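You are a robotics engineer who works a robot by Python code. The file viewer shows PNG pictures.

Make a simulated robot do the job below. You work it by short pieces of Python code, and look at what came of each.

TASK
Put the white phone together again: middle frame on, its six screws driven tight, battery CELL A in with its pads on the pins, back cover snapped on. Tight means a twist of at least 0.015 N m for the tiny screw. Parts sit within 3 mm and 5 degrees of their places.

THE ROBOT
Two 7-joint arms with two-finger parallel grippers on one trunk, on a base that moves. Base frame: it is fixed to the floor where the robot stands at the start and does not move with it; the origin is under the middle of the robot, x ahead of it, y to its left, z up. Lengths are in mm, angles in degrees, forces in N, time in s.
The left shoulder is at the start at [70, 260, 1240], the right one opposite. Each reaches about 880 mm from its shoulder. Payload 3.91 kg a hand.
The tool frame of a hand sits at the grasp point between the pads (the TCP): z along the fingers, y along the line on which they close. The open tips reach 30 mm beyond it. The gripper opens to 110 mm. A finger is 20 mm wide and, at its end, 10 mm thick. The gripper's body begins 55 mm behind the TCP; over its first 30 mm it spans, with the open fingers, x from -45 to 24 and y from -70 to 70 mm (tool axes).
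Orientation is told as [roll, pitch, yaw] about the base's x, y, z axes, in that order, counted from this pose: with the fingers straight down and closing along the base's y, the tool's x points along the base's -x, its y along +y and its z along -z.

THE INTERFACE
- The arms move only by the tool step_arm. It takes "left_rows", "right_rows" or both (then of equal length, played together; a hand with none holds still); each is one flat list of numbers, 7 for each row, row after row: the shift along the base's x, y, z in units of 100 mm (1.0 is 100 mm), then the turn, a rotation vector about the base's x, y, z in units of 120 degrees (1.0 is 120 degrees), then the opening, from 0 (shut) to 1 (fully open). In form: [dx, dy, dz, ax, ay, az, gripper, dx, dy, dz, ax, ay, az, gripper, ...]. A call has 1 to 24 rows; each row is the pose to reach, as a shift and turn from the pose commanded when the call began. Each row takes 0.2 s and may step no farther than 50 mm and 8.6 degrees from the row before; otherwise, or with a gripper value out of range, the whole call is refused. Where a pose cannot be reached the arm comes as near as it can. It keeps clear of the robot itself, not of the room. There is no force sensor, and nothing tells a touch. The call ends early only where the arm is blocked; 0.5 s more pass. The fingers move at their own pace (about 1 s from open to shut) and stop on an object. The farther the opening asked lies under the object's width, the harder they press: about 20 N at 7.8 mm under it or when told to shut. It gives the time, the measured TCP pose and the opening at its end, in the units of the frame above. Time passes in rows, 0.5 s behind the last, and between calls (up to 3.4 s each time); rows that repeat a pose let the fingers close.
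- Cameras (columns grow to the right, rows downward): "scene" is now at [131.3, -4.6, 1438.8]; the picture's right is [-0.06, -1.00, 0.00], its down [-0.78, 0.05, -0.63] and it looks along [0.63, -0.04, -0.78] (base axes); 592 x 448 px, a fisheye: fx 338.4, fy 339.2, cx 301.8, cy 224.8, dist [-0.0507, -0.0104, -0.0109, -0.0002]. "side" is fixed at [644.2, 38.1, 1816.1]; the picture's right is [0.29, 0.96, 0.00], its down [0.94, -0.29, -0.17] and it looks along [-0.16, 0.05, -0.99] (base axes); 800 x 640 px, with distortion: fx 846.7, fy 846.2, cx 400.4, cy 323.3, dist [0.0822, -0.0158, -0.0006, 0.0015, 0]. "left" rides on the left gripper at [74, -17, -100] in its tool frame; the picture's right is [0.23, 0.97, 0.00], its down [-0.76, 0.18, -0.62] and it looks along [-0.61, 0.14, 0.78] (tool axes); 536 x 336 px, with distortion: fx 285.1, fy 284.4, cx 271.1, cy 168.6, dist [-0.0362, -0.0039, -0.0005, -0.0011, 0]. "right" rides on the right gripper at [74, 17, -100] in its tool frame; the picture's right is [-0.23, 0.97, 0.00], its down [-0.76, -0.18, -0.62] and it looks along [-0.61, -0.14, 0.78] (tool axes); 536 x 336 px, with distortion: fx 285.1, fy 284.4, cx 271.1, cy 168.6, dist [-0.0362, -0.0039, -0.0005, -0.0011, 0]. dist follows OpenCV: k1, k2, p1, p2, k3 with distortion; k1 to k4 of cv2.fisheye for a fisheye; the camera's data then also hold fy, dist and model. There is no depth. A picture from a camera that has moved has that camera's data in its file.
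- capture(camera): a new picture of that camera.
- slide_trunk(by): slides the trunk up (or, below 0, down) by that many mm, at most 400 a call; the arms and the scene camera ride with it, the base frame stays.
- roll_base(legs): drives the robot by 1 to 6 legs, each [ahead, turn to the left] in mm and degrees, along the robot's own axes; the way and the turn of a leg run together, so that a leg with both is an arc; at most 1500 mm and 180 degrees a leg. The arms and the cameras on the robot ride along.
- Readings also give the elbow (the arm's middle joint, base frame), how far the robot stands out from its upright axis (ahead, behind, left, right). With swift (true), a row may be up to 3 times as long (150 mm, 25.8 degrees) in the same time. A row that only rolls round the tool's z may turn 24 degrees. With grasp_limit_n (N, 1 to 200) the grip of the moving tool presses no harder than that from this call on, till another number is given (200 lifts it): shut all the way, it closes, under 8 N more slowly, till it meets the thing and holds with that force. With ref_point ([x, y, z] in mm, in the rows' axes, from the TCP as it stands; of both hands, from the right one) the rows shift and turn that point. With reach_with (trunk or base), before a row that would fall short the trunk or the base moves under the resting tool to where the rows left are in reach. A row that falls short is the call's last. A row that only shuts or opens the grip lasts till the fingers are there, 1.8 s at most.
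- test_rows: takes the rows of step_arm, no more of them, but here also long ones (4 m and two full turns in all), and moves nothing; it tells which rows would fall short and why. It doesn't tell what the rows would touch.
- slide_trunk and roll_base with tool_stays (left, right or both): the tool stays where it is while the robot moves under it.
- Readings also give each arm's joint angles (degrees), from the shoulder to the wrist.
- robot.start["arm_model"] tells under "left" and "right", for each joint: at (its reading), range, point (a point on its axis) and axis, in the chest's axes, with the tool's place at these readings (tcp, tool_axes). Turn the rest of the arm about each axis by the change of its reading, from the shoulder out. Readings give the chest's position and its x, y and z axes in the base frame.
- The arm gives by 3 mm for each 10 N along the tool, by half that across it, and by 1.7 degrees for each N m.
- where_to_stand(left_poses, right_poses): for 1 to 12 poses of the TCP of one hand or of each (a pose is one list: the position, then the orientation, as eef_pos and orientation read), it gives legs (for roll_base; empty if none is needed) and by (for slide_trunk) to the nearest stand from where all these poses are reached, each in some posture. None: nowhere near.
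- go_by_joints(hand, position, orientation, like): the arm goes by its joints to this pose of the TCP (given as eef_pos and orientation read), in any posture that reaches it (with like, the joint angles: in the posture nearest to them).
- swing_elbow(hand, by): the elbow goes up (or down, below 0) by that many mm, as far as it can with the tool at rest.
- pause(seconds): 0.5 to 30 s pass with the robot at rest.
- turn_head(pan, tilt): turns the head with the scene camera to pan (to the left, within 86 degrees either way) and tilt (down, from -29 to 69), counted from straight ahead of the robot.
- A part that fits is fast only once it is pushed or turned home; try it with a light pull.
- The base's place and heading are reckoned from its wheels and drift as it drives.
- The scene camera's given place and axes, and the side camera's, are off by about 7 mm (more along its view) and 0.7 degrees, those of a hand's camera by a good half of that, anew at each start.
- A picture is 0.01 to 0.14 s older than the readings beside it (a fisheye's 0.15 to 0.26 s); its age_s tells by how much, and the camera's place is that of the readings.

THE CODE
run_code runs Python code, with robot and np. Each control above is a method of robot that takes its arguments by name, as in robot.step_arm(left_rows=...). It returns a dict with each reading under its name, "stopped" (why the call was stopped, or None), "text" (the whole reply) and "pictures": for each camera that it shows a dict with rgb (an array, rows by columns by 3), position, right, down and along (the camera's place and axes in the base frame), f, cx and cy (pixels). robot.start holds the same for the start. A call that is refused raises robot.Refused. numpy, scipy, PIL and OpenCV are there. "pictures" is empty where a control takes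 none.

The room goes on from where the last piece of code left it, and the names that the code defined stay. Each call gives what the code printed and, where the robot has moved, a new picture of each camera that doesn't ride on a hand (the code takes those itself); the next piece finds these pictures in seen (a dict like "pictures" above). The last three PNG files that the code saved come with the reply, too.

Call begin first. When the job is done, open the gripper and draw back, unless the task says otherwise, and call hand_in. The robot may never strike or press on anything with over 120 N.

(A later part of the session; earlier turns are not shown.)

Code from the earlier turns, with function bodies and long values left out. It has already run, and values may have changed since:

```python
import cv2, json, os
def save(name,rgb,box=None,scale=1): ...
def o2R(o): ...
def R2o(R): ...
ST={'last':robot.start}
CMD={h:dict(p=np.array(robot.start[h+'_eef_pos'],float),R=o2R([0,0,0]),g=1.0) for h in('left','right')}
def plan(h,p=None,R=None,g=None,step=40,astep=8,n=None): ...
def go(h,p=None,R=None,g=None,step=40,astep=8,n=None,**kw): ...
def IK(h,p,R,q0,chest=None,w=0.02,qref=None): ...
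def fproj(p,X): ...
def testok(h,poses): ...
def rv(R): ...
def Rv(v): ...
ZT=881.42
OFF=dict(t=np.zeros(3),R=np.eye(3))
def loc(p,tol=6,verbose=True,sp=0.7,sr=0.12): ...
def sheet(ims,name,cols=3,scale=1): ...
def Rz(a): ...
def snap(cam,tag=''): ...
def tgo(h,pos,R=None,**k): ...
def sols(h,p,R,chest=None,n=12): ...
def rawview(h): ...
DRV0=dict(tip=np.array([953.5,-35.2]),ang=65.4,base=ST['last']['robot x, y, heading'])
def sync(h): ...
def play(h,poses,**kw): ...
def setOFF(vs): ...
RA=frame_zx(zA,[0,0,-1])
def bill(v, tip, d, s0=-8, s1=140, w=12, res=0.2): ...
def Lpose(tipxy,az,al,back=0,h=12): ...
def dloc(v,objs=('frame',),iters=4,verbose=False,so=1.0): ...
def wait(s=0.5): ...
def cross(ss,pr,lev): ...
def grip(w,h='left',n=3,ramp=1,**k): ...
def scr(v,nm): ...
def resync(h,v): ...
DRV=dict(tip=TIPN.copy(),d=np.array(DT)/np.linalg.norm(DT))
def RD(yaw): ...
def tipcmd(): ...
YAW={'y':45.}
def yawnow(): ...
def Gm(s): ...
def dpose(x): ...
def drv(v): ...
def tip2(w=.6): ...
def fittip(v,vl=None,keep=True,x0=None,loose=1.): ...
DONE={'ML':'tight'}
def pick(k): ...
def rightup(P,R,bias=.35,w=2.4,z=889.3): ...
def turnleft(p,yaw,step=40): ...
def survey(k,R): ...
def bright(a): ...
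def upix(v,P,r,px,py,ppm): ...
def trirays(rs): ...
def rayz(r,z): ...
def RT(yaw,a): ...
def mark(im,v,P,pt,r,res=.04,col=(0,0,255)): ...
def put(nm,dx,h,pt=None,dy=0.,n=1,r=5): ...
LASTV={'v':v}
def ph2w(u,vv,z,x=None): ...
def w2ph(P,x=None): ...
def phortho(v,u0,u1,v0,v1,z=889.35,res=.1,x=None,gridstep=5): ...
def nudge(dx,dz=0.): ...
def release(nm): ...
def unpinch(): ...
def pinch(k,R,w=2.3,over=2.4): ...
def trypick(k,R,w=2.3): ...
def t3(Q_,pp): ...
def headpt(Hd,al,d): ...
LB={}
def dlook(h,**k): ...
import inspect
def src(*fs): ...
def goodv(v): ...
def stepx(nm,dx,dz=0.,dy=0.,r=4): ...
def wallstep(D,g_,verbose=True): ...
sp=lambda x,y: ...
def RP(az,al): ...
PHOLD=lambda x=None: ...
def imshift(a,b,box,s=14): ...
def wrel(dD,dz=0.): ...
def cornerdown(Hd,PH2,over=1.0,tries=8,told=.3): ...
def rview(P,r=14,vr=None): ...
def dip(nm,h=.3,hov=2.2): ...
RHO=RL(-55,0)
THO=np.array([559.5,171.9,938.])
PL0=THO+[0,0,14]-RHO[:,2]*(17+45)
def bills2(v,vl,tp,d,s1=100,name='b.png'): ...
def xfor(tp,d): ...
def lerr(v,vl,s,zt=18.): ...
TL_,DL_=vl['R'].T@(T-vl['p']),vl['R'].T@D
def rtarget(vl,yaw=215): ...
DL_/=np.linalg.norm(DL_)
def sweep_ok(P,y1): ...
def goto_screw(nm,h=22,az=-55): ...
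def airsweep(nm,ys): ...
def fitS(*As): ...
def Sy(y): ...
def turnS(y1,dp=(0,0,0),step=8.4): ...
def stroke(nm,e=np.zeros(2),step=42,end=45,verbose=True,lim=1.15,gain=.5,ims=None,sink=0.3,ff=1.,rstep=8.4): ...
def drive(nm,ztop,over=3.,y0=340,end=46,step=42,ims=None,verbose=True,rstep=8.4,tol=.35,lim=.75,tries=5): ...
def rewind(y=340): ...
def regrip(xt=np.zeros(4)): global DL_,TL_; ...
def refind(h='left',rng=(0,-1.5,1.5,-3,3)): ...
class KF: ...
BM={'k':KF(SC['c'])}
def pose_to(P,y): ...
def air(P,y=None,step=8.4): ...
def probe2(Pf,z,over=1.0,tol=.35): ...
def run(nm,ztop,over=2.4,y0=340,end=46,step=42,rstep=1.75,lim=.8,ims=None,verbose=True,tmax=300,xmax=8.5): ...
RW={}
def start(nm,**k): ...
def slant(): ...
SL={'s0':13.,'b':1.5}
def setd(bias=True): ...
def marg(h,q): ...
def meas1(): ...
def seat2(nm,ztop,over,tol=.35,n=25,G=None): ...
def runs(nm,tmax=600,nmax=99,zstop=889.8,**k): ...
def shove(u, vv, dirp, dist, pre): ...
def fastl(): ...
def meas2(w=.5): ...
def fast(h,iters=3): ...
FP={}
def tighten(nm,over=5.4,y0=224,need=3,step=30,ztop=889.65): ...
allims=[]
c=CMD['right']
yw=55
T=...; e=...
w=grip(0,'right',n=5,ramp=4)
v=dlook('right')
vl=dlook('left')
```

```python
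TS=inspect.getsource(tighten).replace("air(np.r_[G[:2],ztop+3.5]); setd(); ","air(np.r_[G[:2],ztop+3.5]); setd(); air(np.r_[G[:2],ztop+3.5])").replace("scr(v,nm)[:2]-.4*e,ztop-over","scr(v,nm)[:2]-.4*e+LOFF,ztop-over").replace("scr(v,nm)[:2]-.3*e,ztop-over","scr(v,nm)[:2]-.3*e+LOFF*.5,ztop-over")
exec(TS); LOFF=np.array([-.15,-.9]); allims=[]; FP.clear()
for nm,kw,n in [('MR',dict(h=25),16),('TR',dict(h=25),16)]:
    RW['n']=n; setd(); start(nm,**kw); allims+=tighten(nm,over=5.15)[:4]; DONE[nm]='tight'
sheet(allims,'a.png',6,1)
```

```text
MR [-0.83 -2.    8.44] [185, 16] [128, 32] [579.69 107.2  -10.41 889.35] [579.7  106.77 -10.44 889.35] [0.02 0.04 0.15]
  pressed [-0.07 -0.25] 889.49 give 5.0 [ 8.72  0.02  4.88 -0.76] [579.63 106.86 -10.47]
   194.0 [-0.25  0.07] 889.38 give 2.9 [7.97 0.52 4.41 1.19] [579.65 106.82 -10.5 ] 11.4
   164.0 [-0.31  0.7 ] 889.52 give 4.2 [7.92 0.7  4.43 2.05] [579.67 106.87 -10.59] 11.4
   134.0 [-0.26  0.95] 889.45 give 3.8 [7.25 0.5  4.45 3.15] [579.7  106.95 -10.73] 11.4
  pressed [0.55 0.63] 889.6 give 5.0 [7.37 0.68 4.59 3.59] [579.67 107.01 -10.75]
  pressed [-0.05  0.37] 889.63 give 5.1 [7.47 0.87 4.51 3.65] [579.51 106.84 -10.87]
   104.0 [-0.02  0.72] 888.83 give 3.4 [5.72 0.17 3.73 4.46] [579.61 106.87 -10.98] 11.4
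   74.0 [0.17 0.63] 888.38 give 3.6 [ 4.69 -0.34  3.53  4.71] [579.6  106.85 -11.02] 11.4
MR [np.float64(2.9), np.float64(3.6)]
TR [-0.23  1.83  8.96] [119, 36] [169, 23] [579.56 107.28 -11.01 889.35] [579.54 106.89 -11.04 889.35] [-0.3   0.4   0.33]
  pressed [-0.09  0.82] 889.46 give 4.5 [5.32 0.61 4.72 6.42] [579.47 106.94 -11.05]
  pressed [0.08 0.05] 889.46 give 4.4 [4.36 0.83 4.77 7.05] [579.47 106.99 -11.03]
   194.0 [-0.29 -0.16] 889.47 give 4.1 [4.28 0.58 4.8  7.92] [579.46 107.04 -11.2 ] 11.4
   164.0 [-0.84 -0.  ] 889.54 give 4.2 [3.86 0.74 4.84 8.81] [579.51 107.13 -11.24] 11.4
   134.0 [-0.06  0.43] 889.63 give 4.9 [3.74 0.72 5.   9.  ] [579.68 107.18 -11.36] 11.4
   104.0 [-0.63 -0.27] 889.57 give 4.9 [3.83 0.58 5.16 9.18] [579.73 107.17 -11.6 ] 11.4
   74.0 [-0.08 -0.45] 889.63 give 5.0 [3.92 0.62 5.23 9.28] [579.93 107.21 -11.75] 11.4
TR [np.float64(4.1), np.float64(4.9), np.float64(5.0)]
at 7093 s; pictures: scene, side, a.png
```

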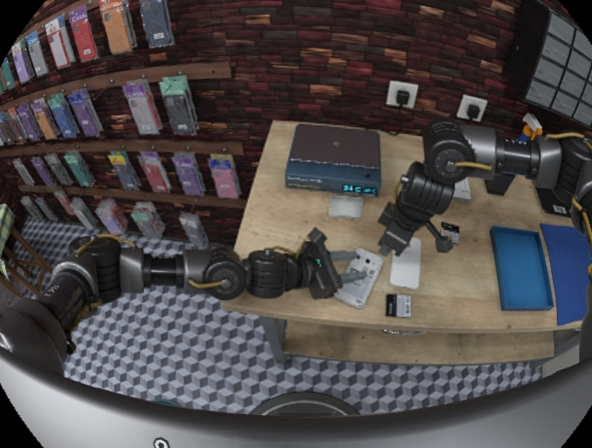

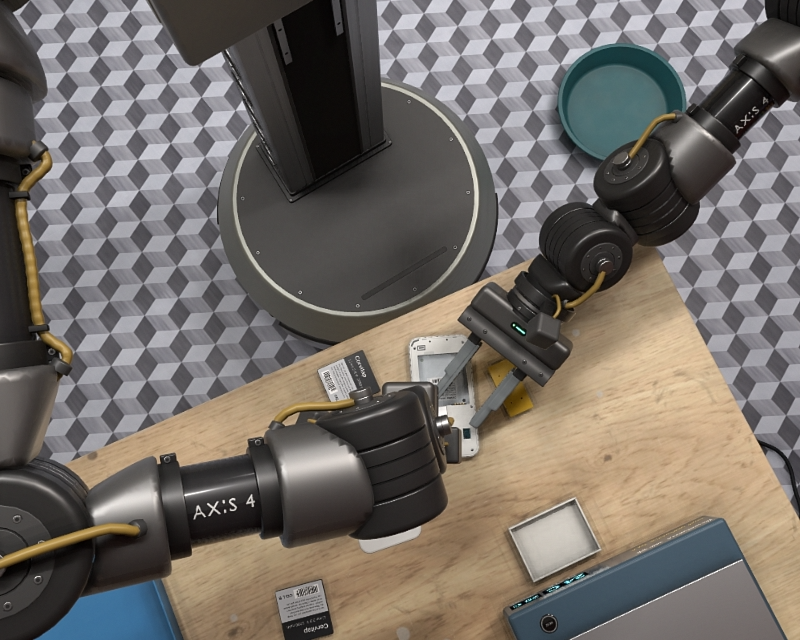

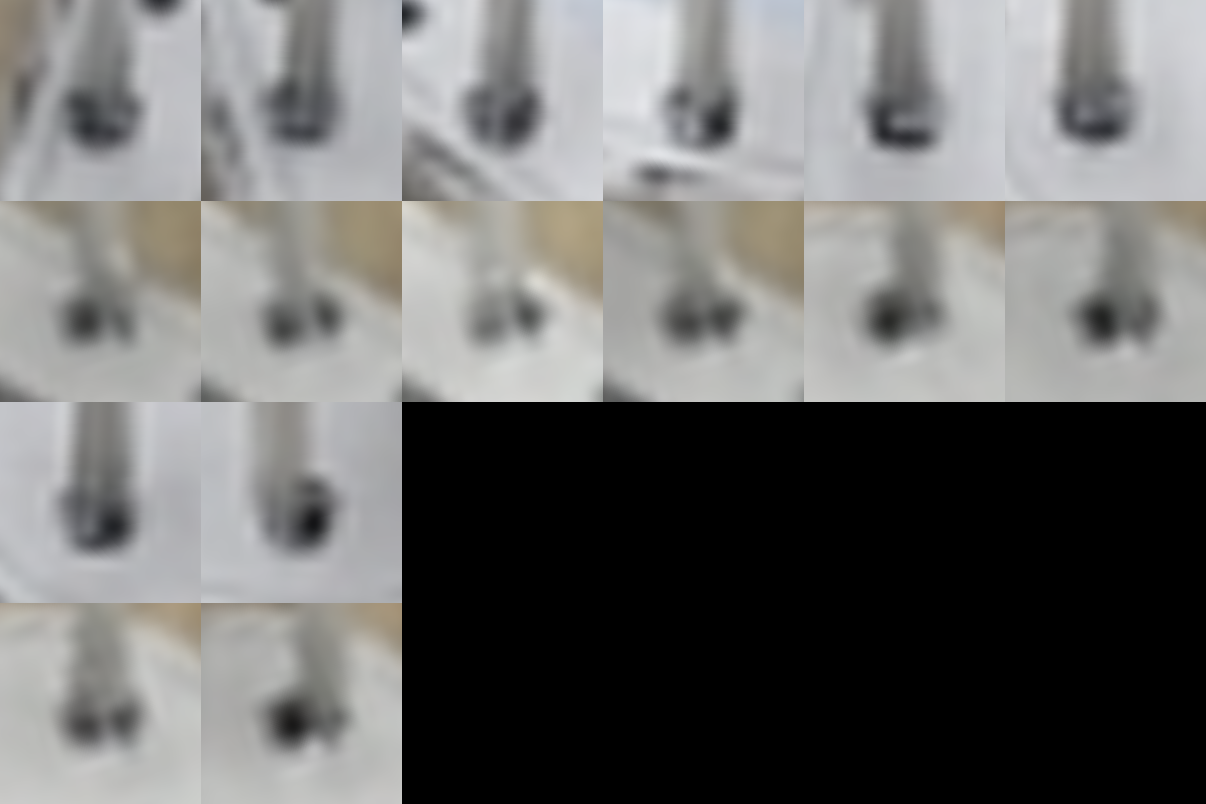

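```python
SL.update(s0=11.5,b=2.5); allims=[]; TS=TS.replace('9.5<slant()<20','8.5<slant()<20'); exec(TS)
for nm,kw,n in [('TL',dict(),16),('MR',dict(h=25),16)]:
    RW['n']=n; setd(); start(nm,**kw); allims+=tighten(nm,over=5.6)[:3]; DONE[nm]='tight'
sheet(allims,'a.png',6,1)
```

```text
TL [ 0.24 -0.53  6.96] [150, 27] [168, 36] [579.96 107.47 -11.8  889.35] [580.02 107.11 -11.95 889.35] [-0.02  0.09  0.52]
  pressed [ 0.2  -0.05] 889.6 give 5.6 [4.23 0.38 5.24 9.33] [579.96 107.05 -11.87]
   194.0 [0.   0.26] 889.65 give 5.6 [4.14 0.2  5.21 9.32] [580.06 107.37 -12.2 ] 11.4
   164.0 [0.31 0.33] 889.68 give 5.6 [4.18 0.3  5.21 9.39] [580.09 107.62 -12.53] 11.4
   134.0 [ 0.14 -0.15] 889.68 give 5.6 [4.15 0.31 5.2  9.41] [579.99 107.78 -12.87] 11.4
TL [np.float64(5.6), np.float64(5.6), np.float64(5.6)]
MR [-0.34  0.85  8.81] [220, 30] [124, 35] [579.95 108.06 -12.76 889.35] [580.08 107.83 -12.89 889.35] [-0.11 -0.09  0.21]
  pressed [0.16 0.29] 889.56 give 5.5 [4.21 0.47 5.01 9.17] [580.05 107.92 -12.9 ]
   194.0 [0.4  0.33] 889.6 give 5.4 [4.23 0.5  5.03 9.3 ] [580.16 107.97 -13.07] 11.4
   164.0 [0.15 0.58] 889.66 give 5.6 [4.14 0.46 5.07 9.36] [580.21 107.96 -13.18] 11.4
   134.0 [-0.28  0.24] 889.6 give 5.5 [4.08 0.45 5.1  9.4 ] [580.2  107.91 -13.37] 11.4
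MR [np.float64(2.9), np.float64(3.6), np.float64(5.4), np.float64(5.6), np.float64(5.5)]
at 7162 s; pictures: scene, side, a.png
```

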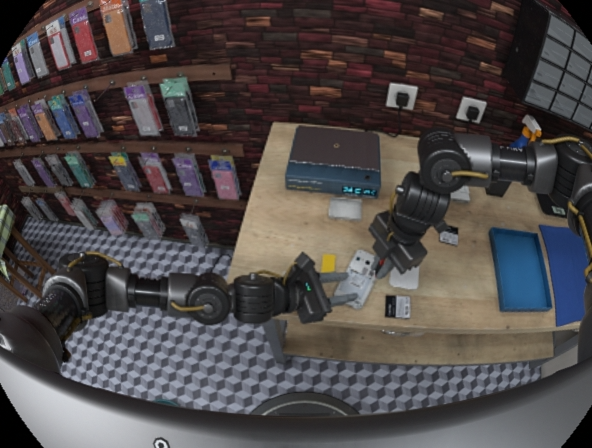

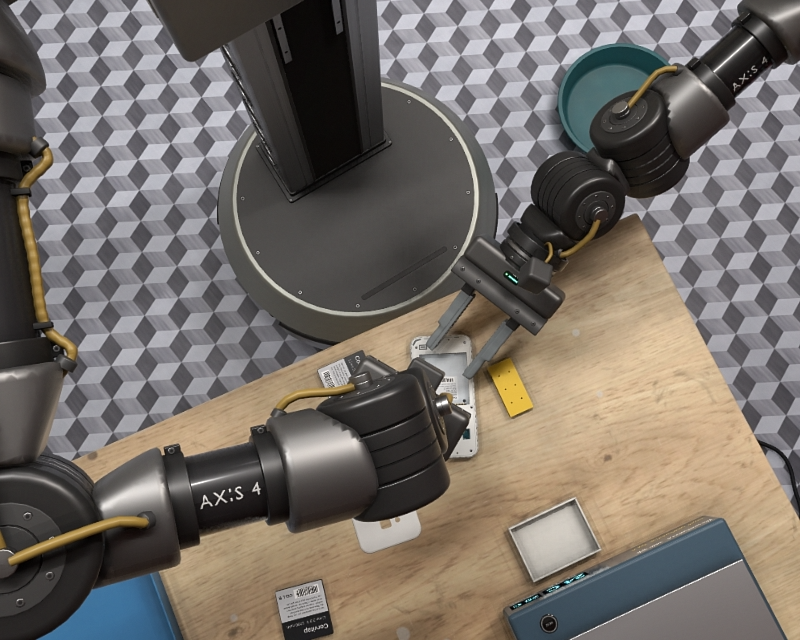

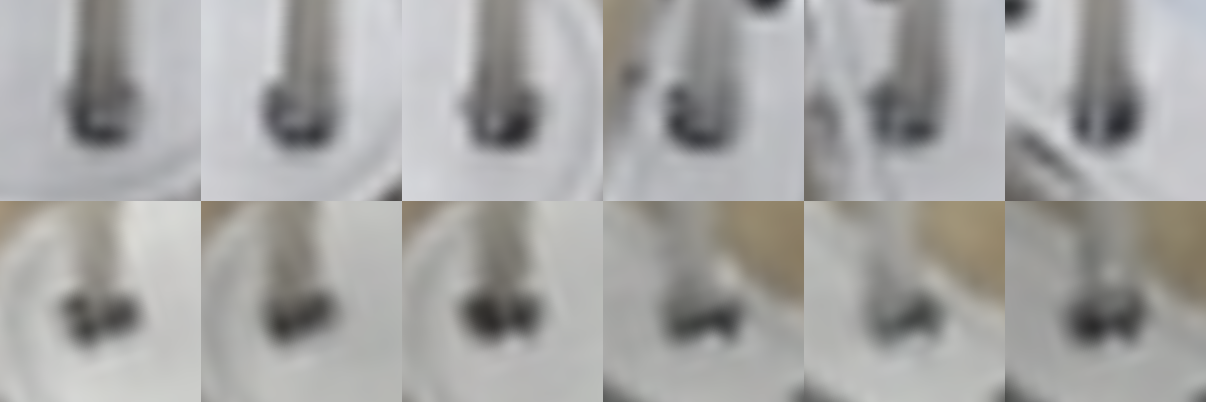

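```python
allims=[]
for nm,kw,n in [('ML',dict(),16),('BL',dict(az=-48),10),('BR',dict(h=25,az=-50),10)]:
    RW['n']=n; setd(); start(nm,**kw); allims+=tighten(nm,over=5.6)[:3]; DONE[nm]='tight'
sheet(allims,'a.png',9,.8)
```

```text
ML [-0.84 -2.34  7.06] [180, 33] [164, 33] [579.98 107.78 -13.32 889.35] [580.05 107.54 -13.53 889.35] [-0.34 -0.16  0.31]
  pressed [ 0.08 -0.01] 889.68 give 5.6 [4.36 0.5  5.19 9.43] [579.87 107.59 -13.38]
   194.0 [0.07 0.82] 889.7 give 5.6 [4.36 0.42 5.13 9.44] [579.89 107.8  -13.57] 11.4
   164.0 [-0.33  0.56] 889.65 give 5.6 [4.36 0.41 5.07 9.4 ] [579.82 107.78 -13.7 ] 11.4
   134.0 [0.12 0.3 ] 889.62 give 5.4 [4.37 0.51 5.19 9.54] [579.82 107.8  -13.88] 11.4
   104.0 [0.24 0.92] 889.63 give 5.5 [4.4  0.55 5.22 9.59] [579.8  107.95 -13.96] 11.4
  pressed [0.05 0.42] 889.66 give 5.6 [4.37 0.54 5.24 9.59] [579.8  107.98 -13.98]
   74.0 [0.62 0.66] 889.71 give 5.7 [4.42 0.57 5.21 9.59] [579.8  108.07 -14.16] 11.4
ML [np.float64(5.1), np.float64(5.6), np.float64(5.4)]
BL [0.91 1.16 7.33] [155, 39] [128, 11] [579.88 108.51 -14.1  889.35] [579.94 107.73 -14.29 889.35] [0.06 0.11 0.35]
  pressed [-0.15  0.21] 889.54 give 5.5 [4.64 0.4  5.07 9.33] [579.93 107.89 -14.23]
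   194.0 [0.43 0.01] 889.62 give 5.5 [4.71 0.37 5.07 9.4 ] [579.96 107.51 -14.58] 11.3
   164.0 [0.03 0.16] 889.61 give 5.5 [4.65 0.43 5.12 9.46] [579.87 107.43 -14.75] 11.4
   134.0 [ 0.01 -0.03] 889.66 give 5.6 [4.64 0.45 5.1  9.47] [579.8  107.43 -14.76] 11.4
BL [np.float64(5.6), np.float64(5.5), np.float64(5.5), np.float64(5.6)]
BR [-0.21  0.38  8.85] [194, 29] [89, 19] [579.56 107.93 -14.61 889.35] [579.75 107.55 -14.66 889.35] [-0.2  -0.24  0.35]
  pressed [0.14 0.2 ] 889.49 give 5.4 [4.71 0.51 4.94 9.25] [579.58 107.67 -14.77]
   194.0 [0.28 0.31] 889.51 give 5.4 [4.76 0.53 4.97 9.31] [579.58 107.63 -14.86] 11.4
   164.0 [-0.12  0.14] 889.58 give 5.5 [4.71 0.51 4.95 9.32] [579.5  107.35 -15.08] 11.4
   134.0 [-0.08  0.02] 889.59 give 5.5 [4.68 0.58 5.02 9.4 ] [579.43 107.19 -15.24] 11.4
BR [np.float64(5.2), np.float64(5.0), np.float64(5.4), np.float64(5.5), np.float64(5.5)]
at 7282 s; pictures: scene, side, a.png
```

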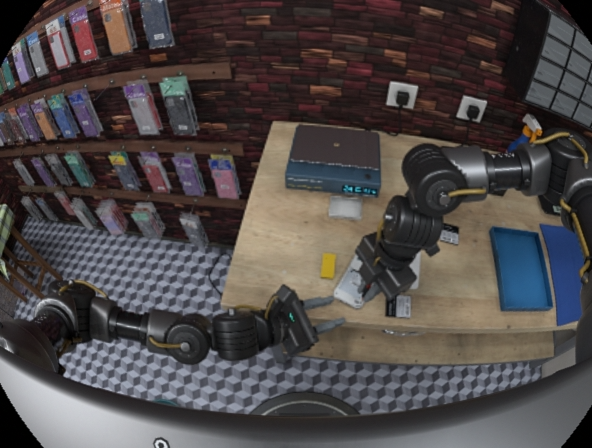

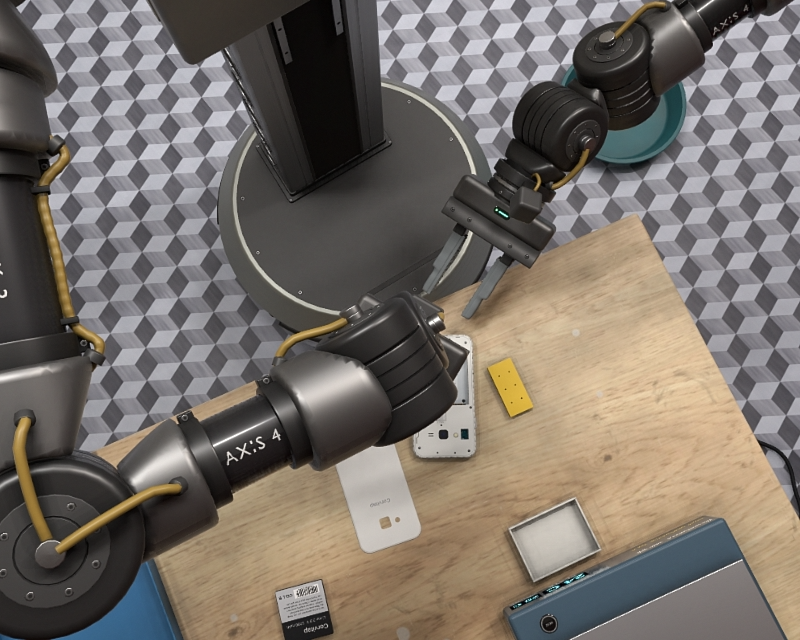

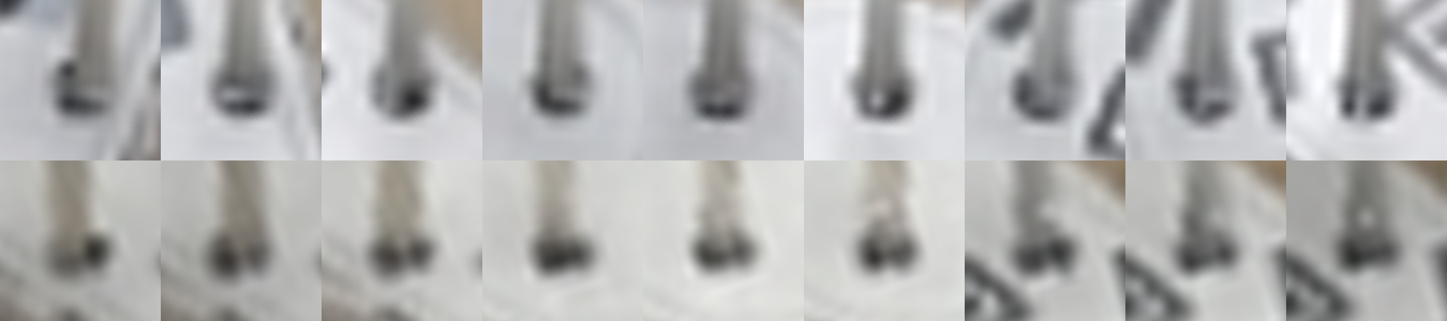

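```python
air(np.r_[scr(LASTV['r'],'BR')[:2],897]); setd(False); air(np.r_[scr(LASTV['r'],'BR')[:2],897],100)
P,R=Lpose(ph2w(10,0,0),-55,25,75,28); go('left',CMD['left']['p']+[0,0,12]); assert tgo('left',P+[0,0,8],R,step=20) and tgo('left',P,R); RW['n']=14
shove(-39,-19,(0,-1),14,5.1)
SHS=inspect.getsource(shove).replace('def shove(u,vv,dirp,dist,pre):','def shove(u,vv,dirp,dist,pre,z=887.9):').replace('ph2w(u,vv,887.9)','ph2w(u,vv,z)'); exec(SHS)
shove(48,-39.5,(0,1),13,3.5,z=886.5)
```

```text
[-39.69 -24.67 887.92] [578.77 105.54 -14.25]
[-39.81 -24.15 887.69] [578.1  103.85 -12.88]
[-40.02 -23.56 887.44] [577.71 102.64 -11.78]
[-41.42 -24.11 887.32] [576.96 100.87 -10.66]
[-41.44 -24.27 888.02] [576.56  99.6   -9.72]
[-41.82 -24.16 887.84] [576.06  97.85  -8.46]
[ 47.31 -34.55 886.29] [576.04  97.96  -8.47]
[ 46.49 -34.52 885.93] [575.92  99.32  -7.58]
[ 47.56 -34.43 886.76] [576.1  100.33  -6.81]
[ 47.48 -34.4  886.54] [576.14 101.78  -5.84]
[ 46.59 -34.5  886.09] [575.91 103.26  -4.81]
[ 46.36 -34.53 885.67] [575.8  104.97  -3.55]
at 7313 s; pictures: scene, side
```

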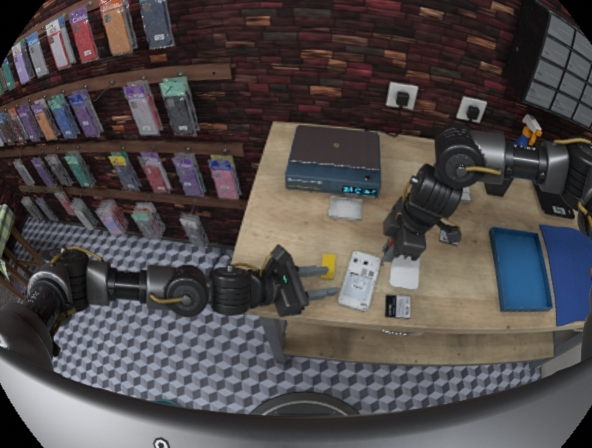

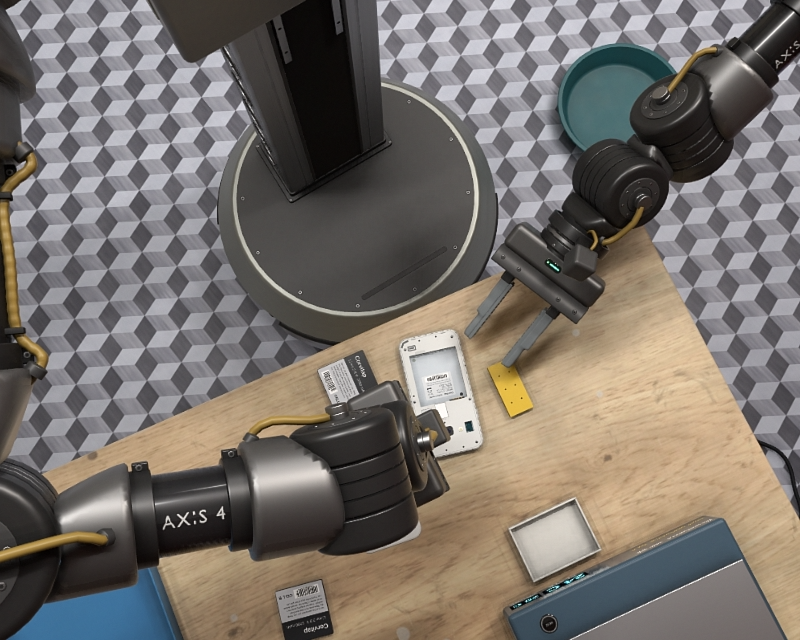

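```python
print(DRV0, RA if 'RA' in globals() else None)
ql=np.array(ST['last']['left_joint angles']); print(ql, robot.start['right_eef_pos'],robot.start['right_orientation'],robot.start['left_eef_pos'],robot.start['robot x, y, heading'])
ax=Rz(65.4)[:,0]; TIP0=np.array([953.5,-35.2,ZT+5])
for yaw,s in [(245.4,12.5),(65.4,45)]:
    P=TIP0+ax*s+[0,0,26]
    for cz in (1250,1300):
        print(yaw,cz); sols('left',P,o2R([0,0,yaw]),[207.5,-3.7,cz,-56.3],n=8)
save('a.png',robot.start['pictures']['scene']['rgb'],None,1.5)
```

```text
{'tip': array([953.5, -35.2]), 'ang': 65.4, 'base': [207.5, -3.7, -56.2], 'J': [109.6, 73.8, -130.7, 82.2, -69.2, 8.4, -140.5], 'p': array([972.26,   5.47, 913.09])} [[ 0.    0.37  0.93]
 [ 0.    0.93 -0.37]
 [-1.    0.    0.  ]]
[  45.9   29.6  -99.3  102.8    4.   -13.9 -132. ] [373.3, -100.5, 1152.8] [0.1, 0.1, 0.0] [521.2, 361.6, 1210.2] [-3.1, -1.0, 0.0]
245.4 1250
    [ 97.  17. 116.  85.  63.   9. 109.] elbow(chest) [422. 400.  30.] margin 21.0
245.4 1300
    [ 90.  18. 118.  80.  62.   5. 112.] elbow(chest) [421. 404. -14.] margin 22.0
65.4 1250
    [ -53.  123.   -3.   88.  -30.   21. -122.] elbow(chest) [254. 576. 100.] margin 13.0
    [  90.   76. -106.   80.  -74.    3. -144.] elbow(chest) [191. 620.  -9.] margin 10.0
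    [ 99.  23. 119.  83.  59.  12. -75.] elbow(chest) [407. 431.  40.] margin 25.0
65.4 1300
    [ -64.  123.    2.   84.  -25.   20. -121.] elbow(chest) [271. 576.  63.] margin 2.0
    [  64.   74.  -80.   74.  -74.   -3. -149.] elbow(chest) [194. 615. -54.] margin 10.0
    [ 89.  22. 117.  77.  64.   5. -69.] elbow(chest) [409. 428. -20.] margin 20.0
at 7313 s; pictures: a.png
```

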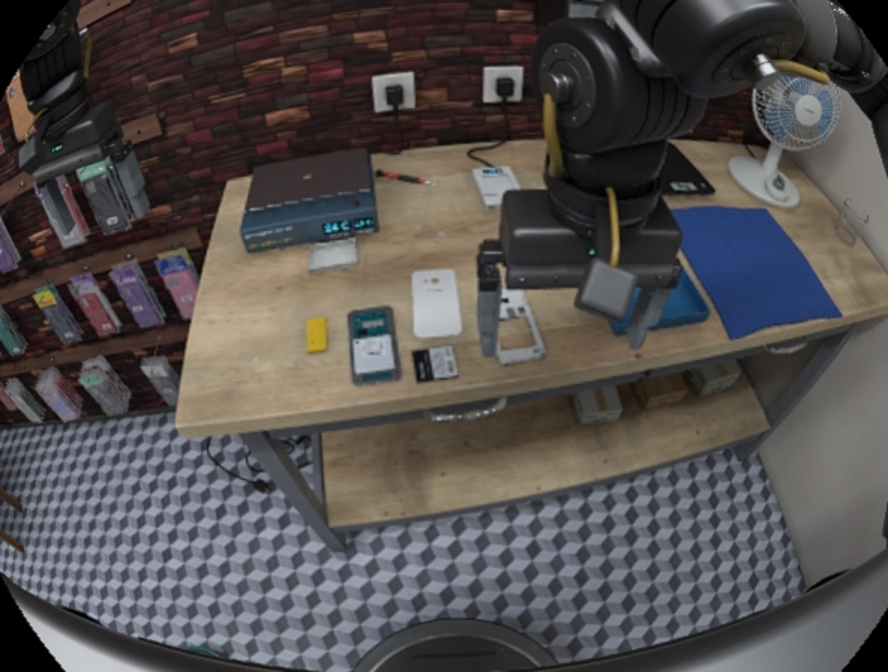

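```python
yw=60; setd(False); P=tipcmd()+BM['k'].b(yawnow()); air(np.r_[P[:2],905],yw)
go('left',CMD['left']['p']+[0,0,30]-CMD['left']['R'][:,2]*[20,20,0]); assert tgo('left',PL0+[0,0,5],RHO,step=20,astep=6)
R=RD(yw); assert tgo('right',np.r_[tipcmd()[:2],THO[2]]-R@DRV['tip'],R,step=20) and tgo('right',THO-R@DRV['tip'],R,step=20)
v,vl,t=tip2(.7); fittip(v,vl,loose=3); fittip(v,vl,loose=3); resync('left',vl); resync('right',v); print('before',DRV['x'])
grip(16,'left',n=3)
for k in range(8):
    e,dd=lerr(v,vl,12.5,25.)
    if k and np.abs(e).max()<.5 and abs(dd[1])<.01 and abs(dd[2])<.012: break
    go('left',CMD['left']['p']+vl['R']@e,Rv(vl['R']@np.degrees([0,-dd[2],dd[1]]))@CMD['left']['R'],step=12); wait(.6); vl=dlook('left'); v=dlook('right'); v['tipT'],v['dT']=dpose(DRV['x'])
print('left err',e,dd); assert np.abs(e).max()<1.
w=grip(0,'left',n=5,ramp=3); assert 1.2<w<3,w
wait(.4); v=dlook('right'); vl=dlook('left'); fittip(v,vl,loose=3); T,D=drv(v); TL_,DL_=vl['R'].T@(T-vl['p']),vl['R'].T@D; print(w,TL_,DL_)
grip(18,'right',n=4); wait(.5); print(ST['last']['left_width']); v=dlook('right'); vl=dlook('left')
T,D=vl['p']+vl['R']@TL_,vl['R']@DL_; bills2(v,vl,v['R'].T@(T-v['p']),v['R'].T@D); save('a.png',np.vstack([v['rgb'],vl['rgb']]),None,1.4)
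```

```text
before [5.25 0.59 5.17 9.46]
left err [ 0.16 -0.2  -0.31] [ 1.   -0.   -0.01]
2.1 [-12.06   0.26  25.08] [ 1.   -0.01 -0.01]
2.1
at 7334 s; pictures: scene, side, b.png, a.png
```

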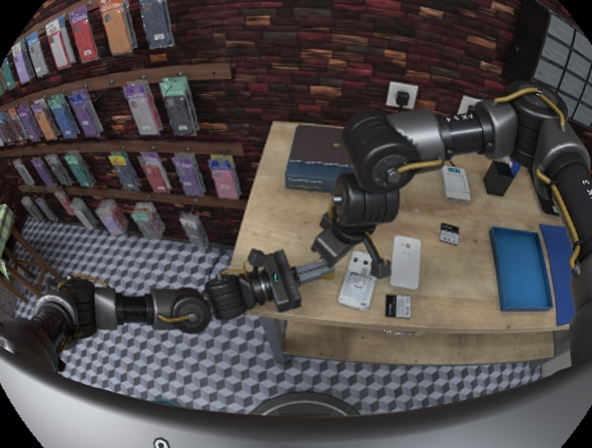

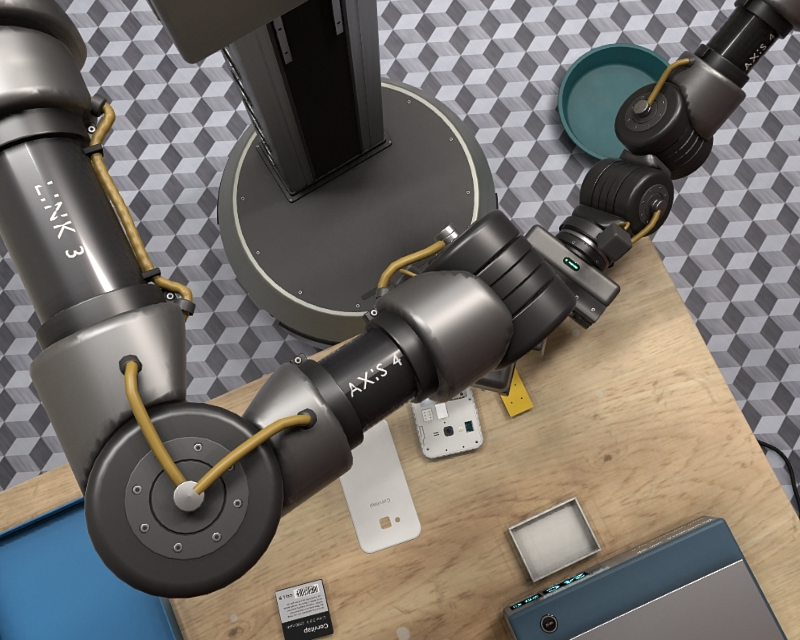

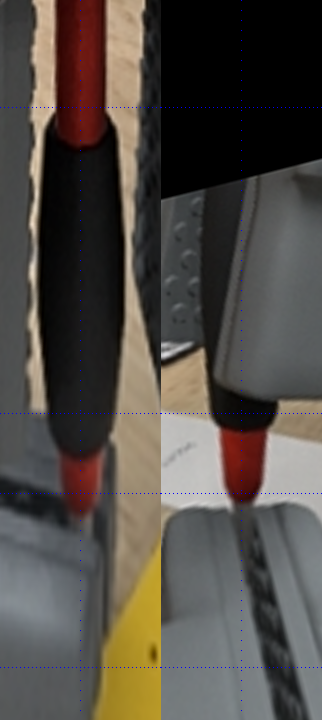

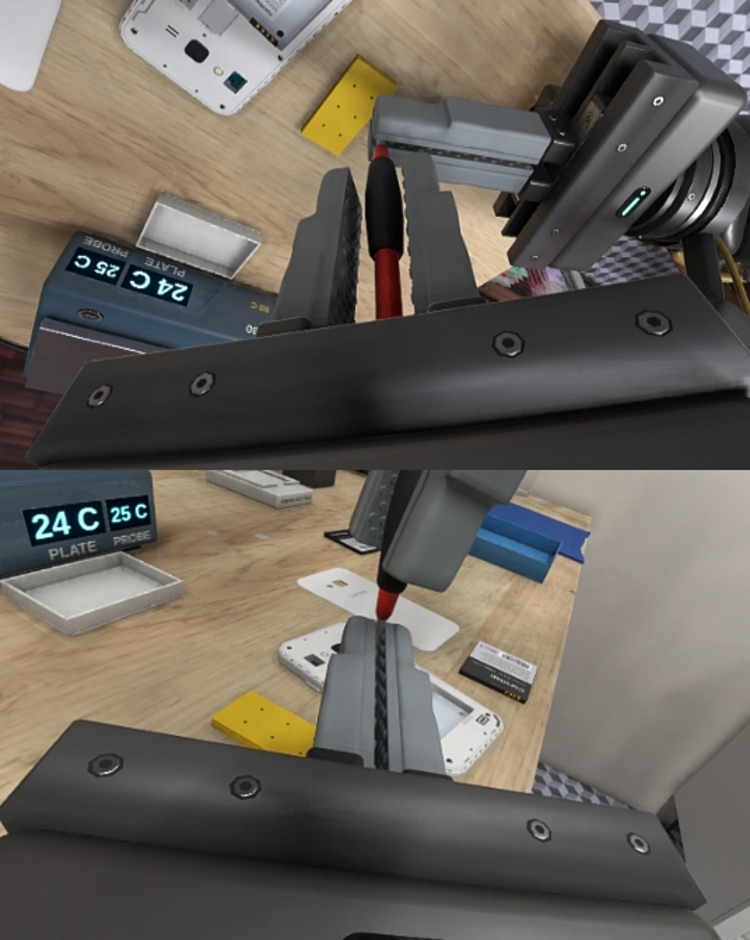

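```python
grip(38,'right',n=3); go('right',CMD['right']['p']+[0,0,16],step=6)
dx=CMD['right']['R'][:,0]*[1,1,0]; dx/=np.linalg.norm(dx); assert tgo('right',CMD['right']['p']+dx*55+[0,0,8],step=12)
assert tgo('right',[520,0,1090],o2R([0,0,80]),step=25) and tgo('right',[520,-110,1180],o2R([0,0,70]),step=30)
vl=dlook('left'); print(ST['last']['left_width'],ST['last']['right_joint angles'],ST['last']['stands out'],ST['last']['chest position'])
assert tgo('left',[545,200,1010],RHO,step=15)
print(testok('left',plan('left',[540,230,1080],o2R([0,0,135])))[:200])
save('a.png',snap('left')['rgb'],None,1.5)
```

```text
skip [520, -110, 1180] right hand would fall short: row 2, 3, 4 (row 2: joint 3, 4 at its end (1 is at the shoulder); short by 11.0 mm and 2.0 degrees; the last pose is in reach with the trunk moved by -100.0 mm; with reach_with the robot looks for a place from which the rows are in
Traceback (most recent call last):
  File "code293", line 3, in <module>
    assert tgo('right',[520,0,1090],o2R([0,0,80]),step=25) and tgo('right',[520,-110,1180],o2R([0,0,70]),step=30)
           ^^^^^^^^^^^^^^^^^^^^^^^^^^^^^^^^^^^^^^^^^^^^^^^^^^^^^^^^^^^^^^^^^^^^^^^^^^^^^^^^^^^^^^^^^^^^^^^^^^^^^^
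AssertionError
at 7340 s; pictures: scene, side
```

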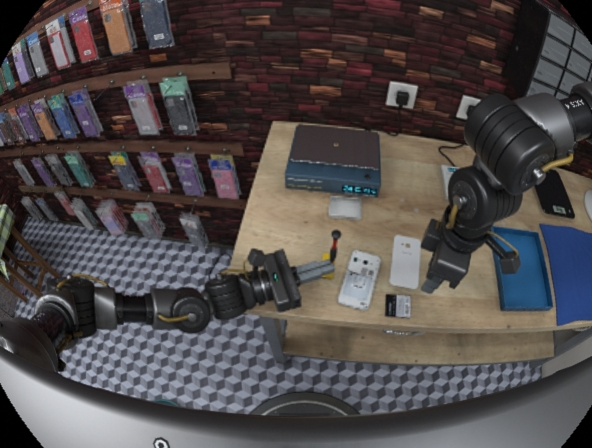

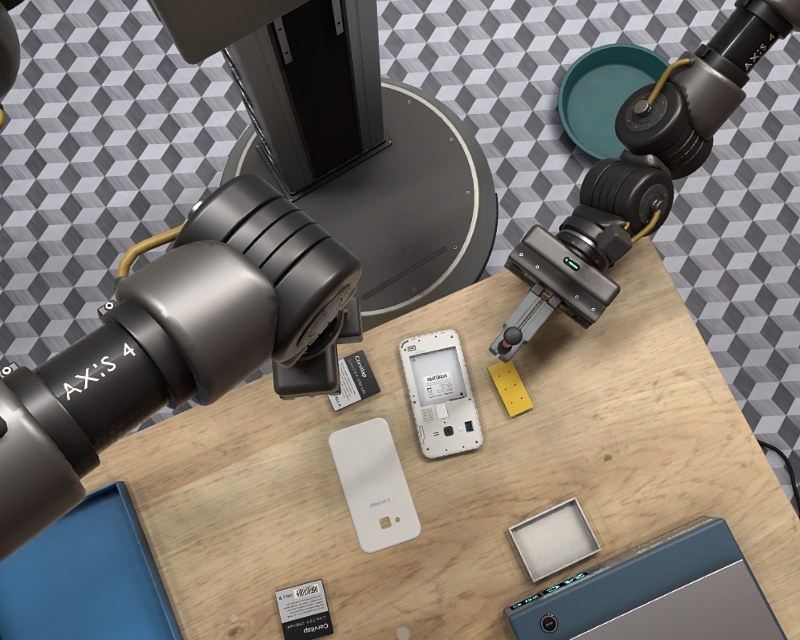

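```python
assert tgo('left',[545,215,1010],RHO,step=15)
assert tgo('left',[540,280,1080],o2R([0,0,135]),step=15,astep=5)
print(ST['last']['left_joint angles'],ST['last']['left_width'])
for y in (200,260,300):
    if not tgo('left',[545,290,1080],o2R([0,0,y]),astep=6): break
    print(y,ST['last']['left_joint angles'])
q=np.array(ST['last']['left_joint angles']); cz=ST['last']['chest position'][2]; print(cz)
for P,y in [((530,-350,1080),228),((650,-300,1080),235),((780,-220,1060),240),((900,-90,1030),245),((958,-24,1000),245.4),((958,-24,912),245.4)]:
    for c in (cz,1280):
        q2,e=IK('left',np.array(P,float),o2R([0,0,y]),q,[207.5,-3.7,c,-56.3],qref=q); print(P,c,q2.round(0),round(e,1),marg('left',q2).min().round(0))
    q=q2
save('a.png',snap('left')['rgb'],None,1.5)
```

```text
[101.3, 8.0, -108.4, 107.2, -70.8, 5.9, -52.4] 2.1
200 [102.1, 9.0, -110.0, 106.3, -69.5, 6.7, 10.6]
260 [101.4, 9.5, -108.6, 106.7, -70.8, 6.1, 70.7]
300 [100.7, 9.5, -108.4, 106.5, -70.9, 5.5, 110.5]
1359.0
(530, -350, 1080) 1359.0 [ 101.   10. -109.  107.  -71.    5.  110.] 0.0 13.0
(530, -350, 1080) 1280 [ 108.   12. -102.  108.  -76.   14.  111.] 0.0 8.0
(650, -300, 1080) 1359.0 [ 102.   28. -112.  110.  -71.    5.  101.] 0.0 13.0
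(650, -300, 1080) 1280 [ 111.   29. -110.  111.  -75.   14.  103.] 0.0 9.0
(780, -220, 1060) 1359.0 [ 104.   46. -120.  106.  -68.    4.   84.] 0.0 16.0
(780, -220, 1060) 1280 [ 115.   46. -120.  108.  -74.   12.   85.] 0.0 10.0
(900, -90, 1030) 1359.0 [ 105.   65. -126.   95.  -67.    4.   60.] 0.0 17.0
(900, -90, 1030) 1280 [ 119.   66. -129.   98.  -76.    9.   61.] 0.0 8.0
(958, -24, 1000) 1359.0 [ 103.   70. -131.   83.  -61.    8.   45.] 0.0 16.0
(958, -24, 1000) 1280 [ 118.   72. -134.   87.  -73.    9.   45.] 0.0 11.0
(958, -24, 912) 1359.0 [  85.   65. -127.   75.  -49.    8.   45.] 0.0 20.0
(958, -24, 912) 1280 [ 101.   70. -131.   83.  -60.    7.   45.] 0.0 16.0
at 7352 s; pictures: scene, side, a.png
```

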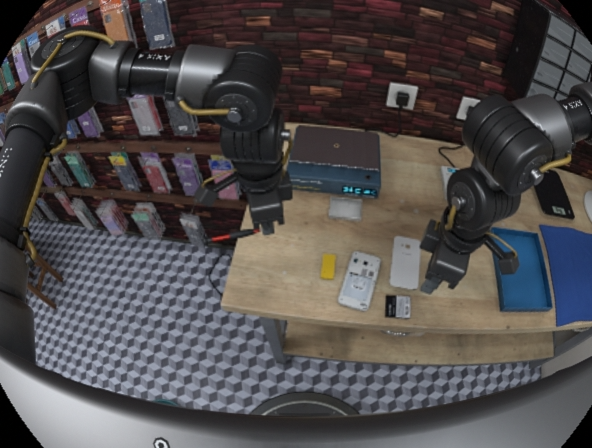

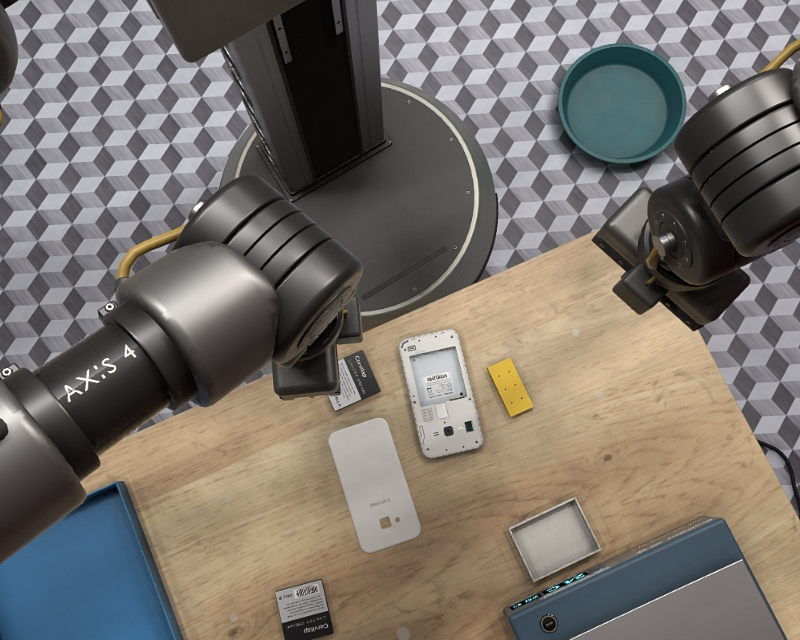

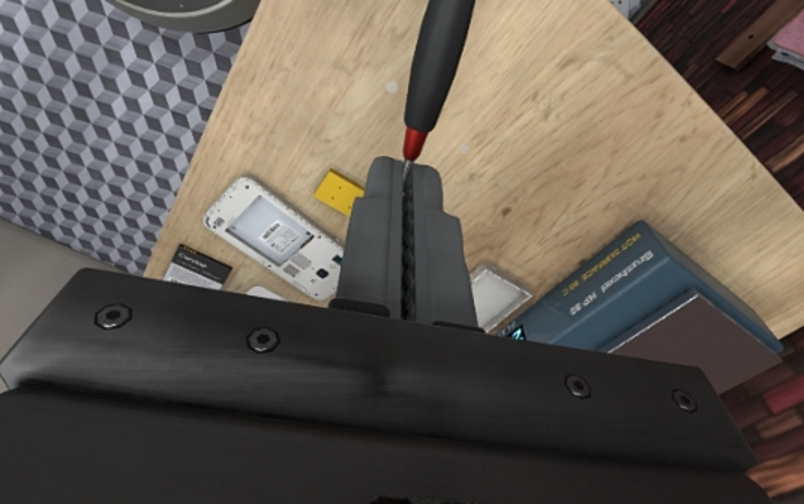

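```python
def drvleft(name='b.png'):
    vl=rawview('left'); T,D=vl['p']+vl['R']@TL_,vl['R']@DL_
    im,ss,ts,n=bill(vl,T,D,10,100,12,.15); f=im.astype(float); c=np.abs(ts)<1.5; R_=f[...,0][:,c].mean(1); k=(ss>24)&(ss<46)
    s_end=cross(ss[k],R_[k],(np.median(R_[(ss>42)&(ss<50)])+np.percentile(R_[(ss>27)&(ss<34)],60))/2); im=im.copy(); im[::10,len(ts)//2]=(0,0,255)
    for s in (26,38,84): im[np.argmin(np.abs(ss-s)),::4]=(0,0,255)
    save(name,im,None,1); return s_end
print(drvleft()); wait(5); print(drvleft(),ST['last']['left_width'])
sc=seen['scene']; vl=rawview('left'); im=cv2.resize(sc['rgb'],None,fx=4,fy=4,interpolation=cv2.INTER_CUBIC)
for s in (0,26,38,84,132):
    uv=fproj(sc,(vl['p']+vl['R']@(TL_+DL_*s)-OFF['t'])[None])[0]*4+1.5; cv2.circle(im,(int(uv[0]),int(uv[1])),3,(0,255,0),-1)
save('a.png',im[780:1060,760:1240],None,2)
```

```text
35.4011904761943
35.405610932479505 2.0
at 7357 s; pictures: scene, side, b.png, a.png
```

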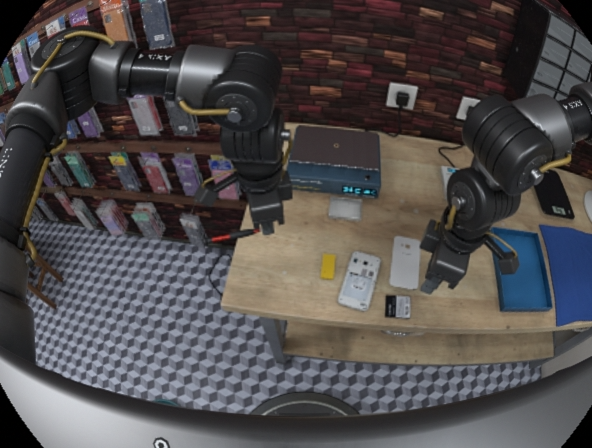

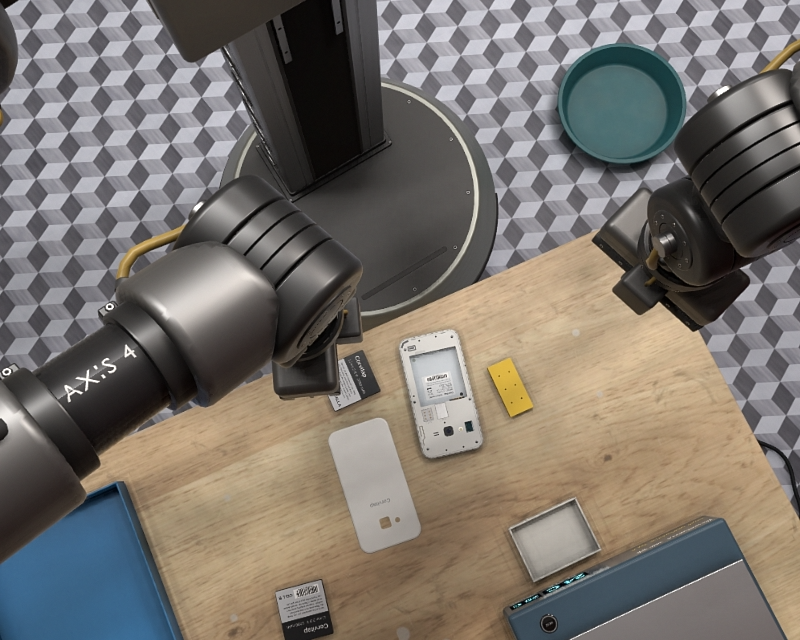

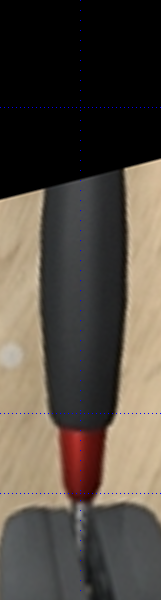

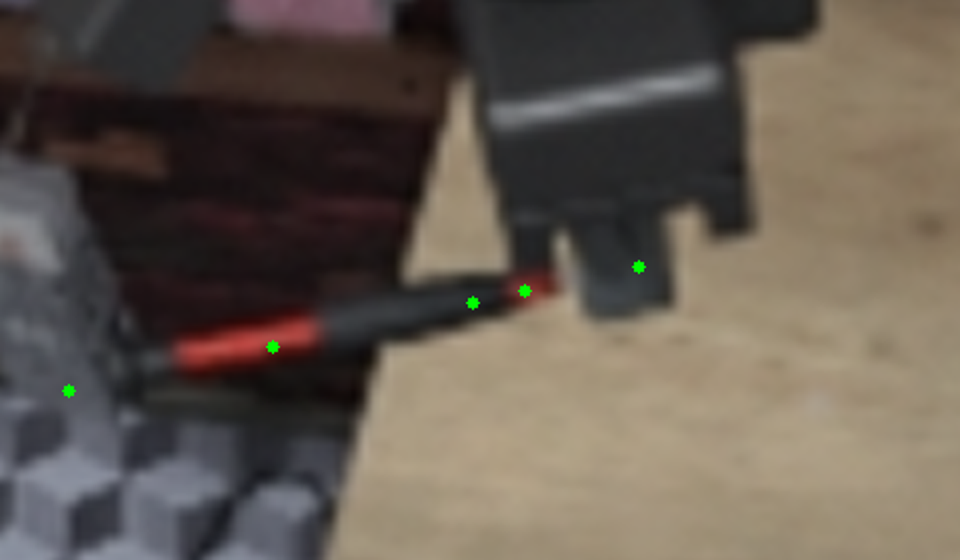

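```python
def base_to(x,y,hd):
    x0,y0,h0=ST['last']['robot x, y, heading']; a=np.degrees(np.arctan2(y-y0,x-x0)); d=np.hypot(x-x0,y-y0); w=lambda t:(t+180)%360-180
    if abs(w(a-h0))+abs(w(hd-a))>abs(w(a+180-h0))+abs(w(hd-a-180)): a+=180; d=-d
    legs=[[0,w(a-h0)],[d,0],[0,w(hd-a)]]; print(legs)
    r=robot.roll_base(legs=[[float(p),float(q)] for p,q in legs if abs(p)+abs(q)>.3]); ST['last']=r; print(r['stopped'],r['robot x, y, heading']); wait(1); sync('left'); sync('right'); LB.clear(); FP.clear()
base_to(205,-3.7,-56.3); print(drvleft(),CMD['left']['p'],R2o(CMD['left']['R']),CMD['right']['p'])
```

```text
[[0, np.float64(-63.77967378041559)], [np.float64(141.47119848223525), 0], [0, np.float64(-8.320326219584416)]]
None [205.2, -7.4, -57.9]
35.337905405404044 [ 510.33 -366.8  1078.28] [  -0.1     0.   -133.93] [ 221.51 -424.57 1090.28]
at 7364 s; pictures: scene, side, b.png
```

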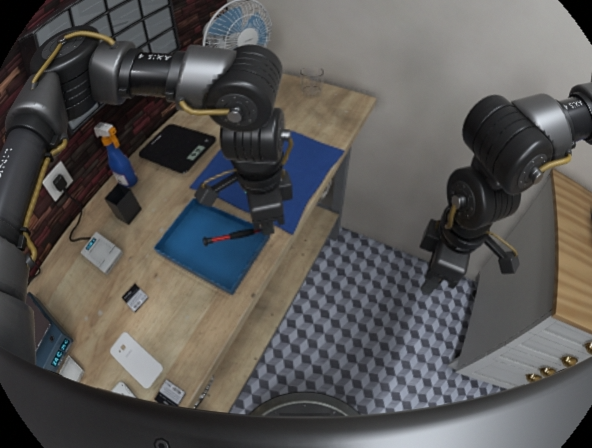

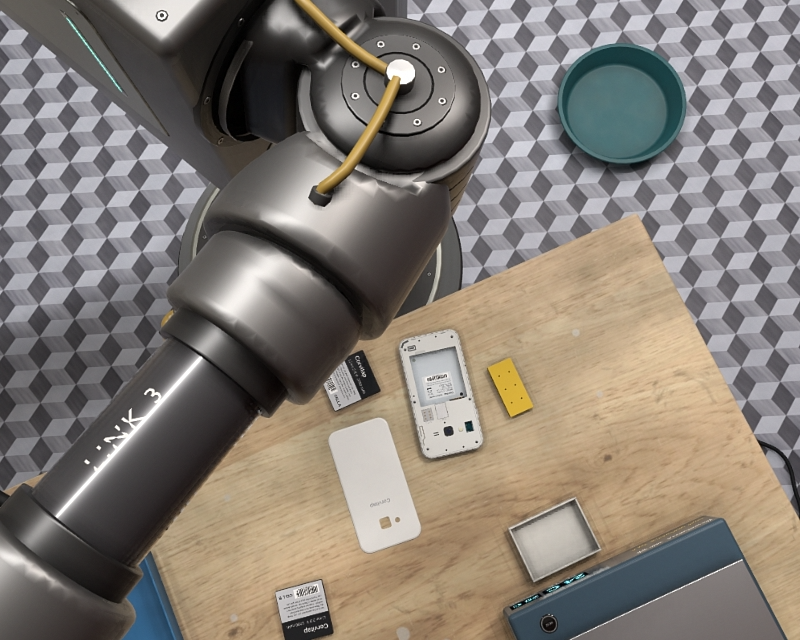

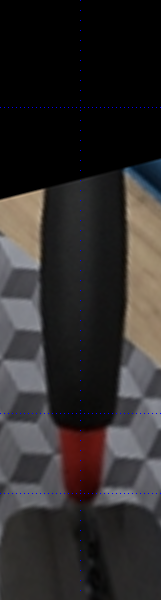

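```python
assert tgo('left',[650,-300,1080],o2R([0,0,235]),step=25) and tgo('left',[720,-100,1060],o2R([0,0,240]),step=25)
wait(.8); vs=[loc(snap('left'),tol=25,sp=15,sr=2)]; vs=[dloc(vs[0])]; print(vs[0]['cnt']); setOFF(vs)
assert tgo('left',[850,-70,1040],o2R([0,0,245.4]),step=25)
ax=Rz(65.4)[:,0]; RDN=o2R([0,0,245.4])@Rv([0,1.4,0]); print((RDN@DL_))
TIPT=np.array([953.5,-35.2,ZT+4.4])-ax*10; PDN=TIPT-RDN@TL_; print(PDN)
assert tgo('left',PDN+[0,0,100],RDN,step=20); wait(.7); v=rawview('left'); print(v['p'],ST['last']['left_width'])
save('a.png',v['rgb'],None,1.6)
```

```text
loc 3054 p [ 727.47  -73.22 1063.66] o [   0.22    0.18 -117.6 ] n 186 / 241 sd [0.31 0.35 0.42] vs read [ 7.12 26.76  1.74]
[100, 0]
OFF 0.8932711995630457 [ 3.16  0.69 -2.76] res [0. 0. 0.]
[0.41 0.91 0.03]
[953.87 -33.78 911.19]
[ 954.03  -33.68 1013.93] 2.0
at 7373 s; pictures: scene, side, a.png
```

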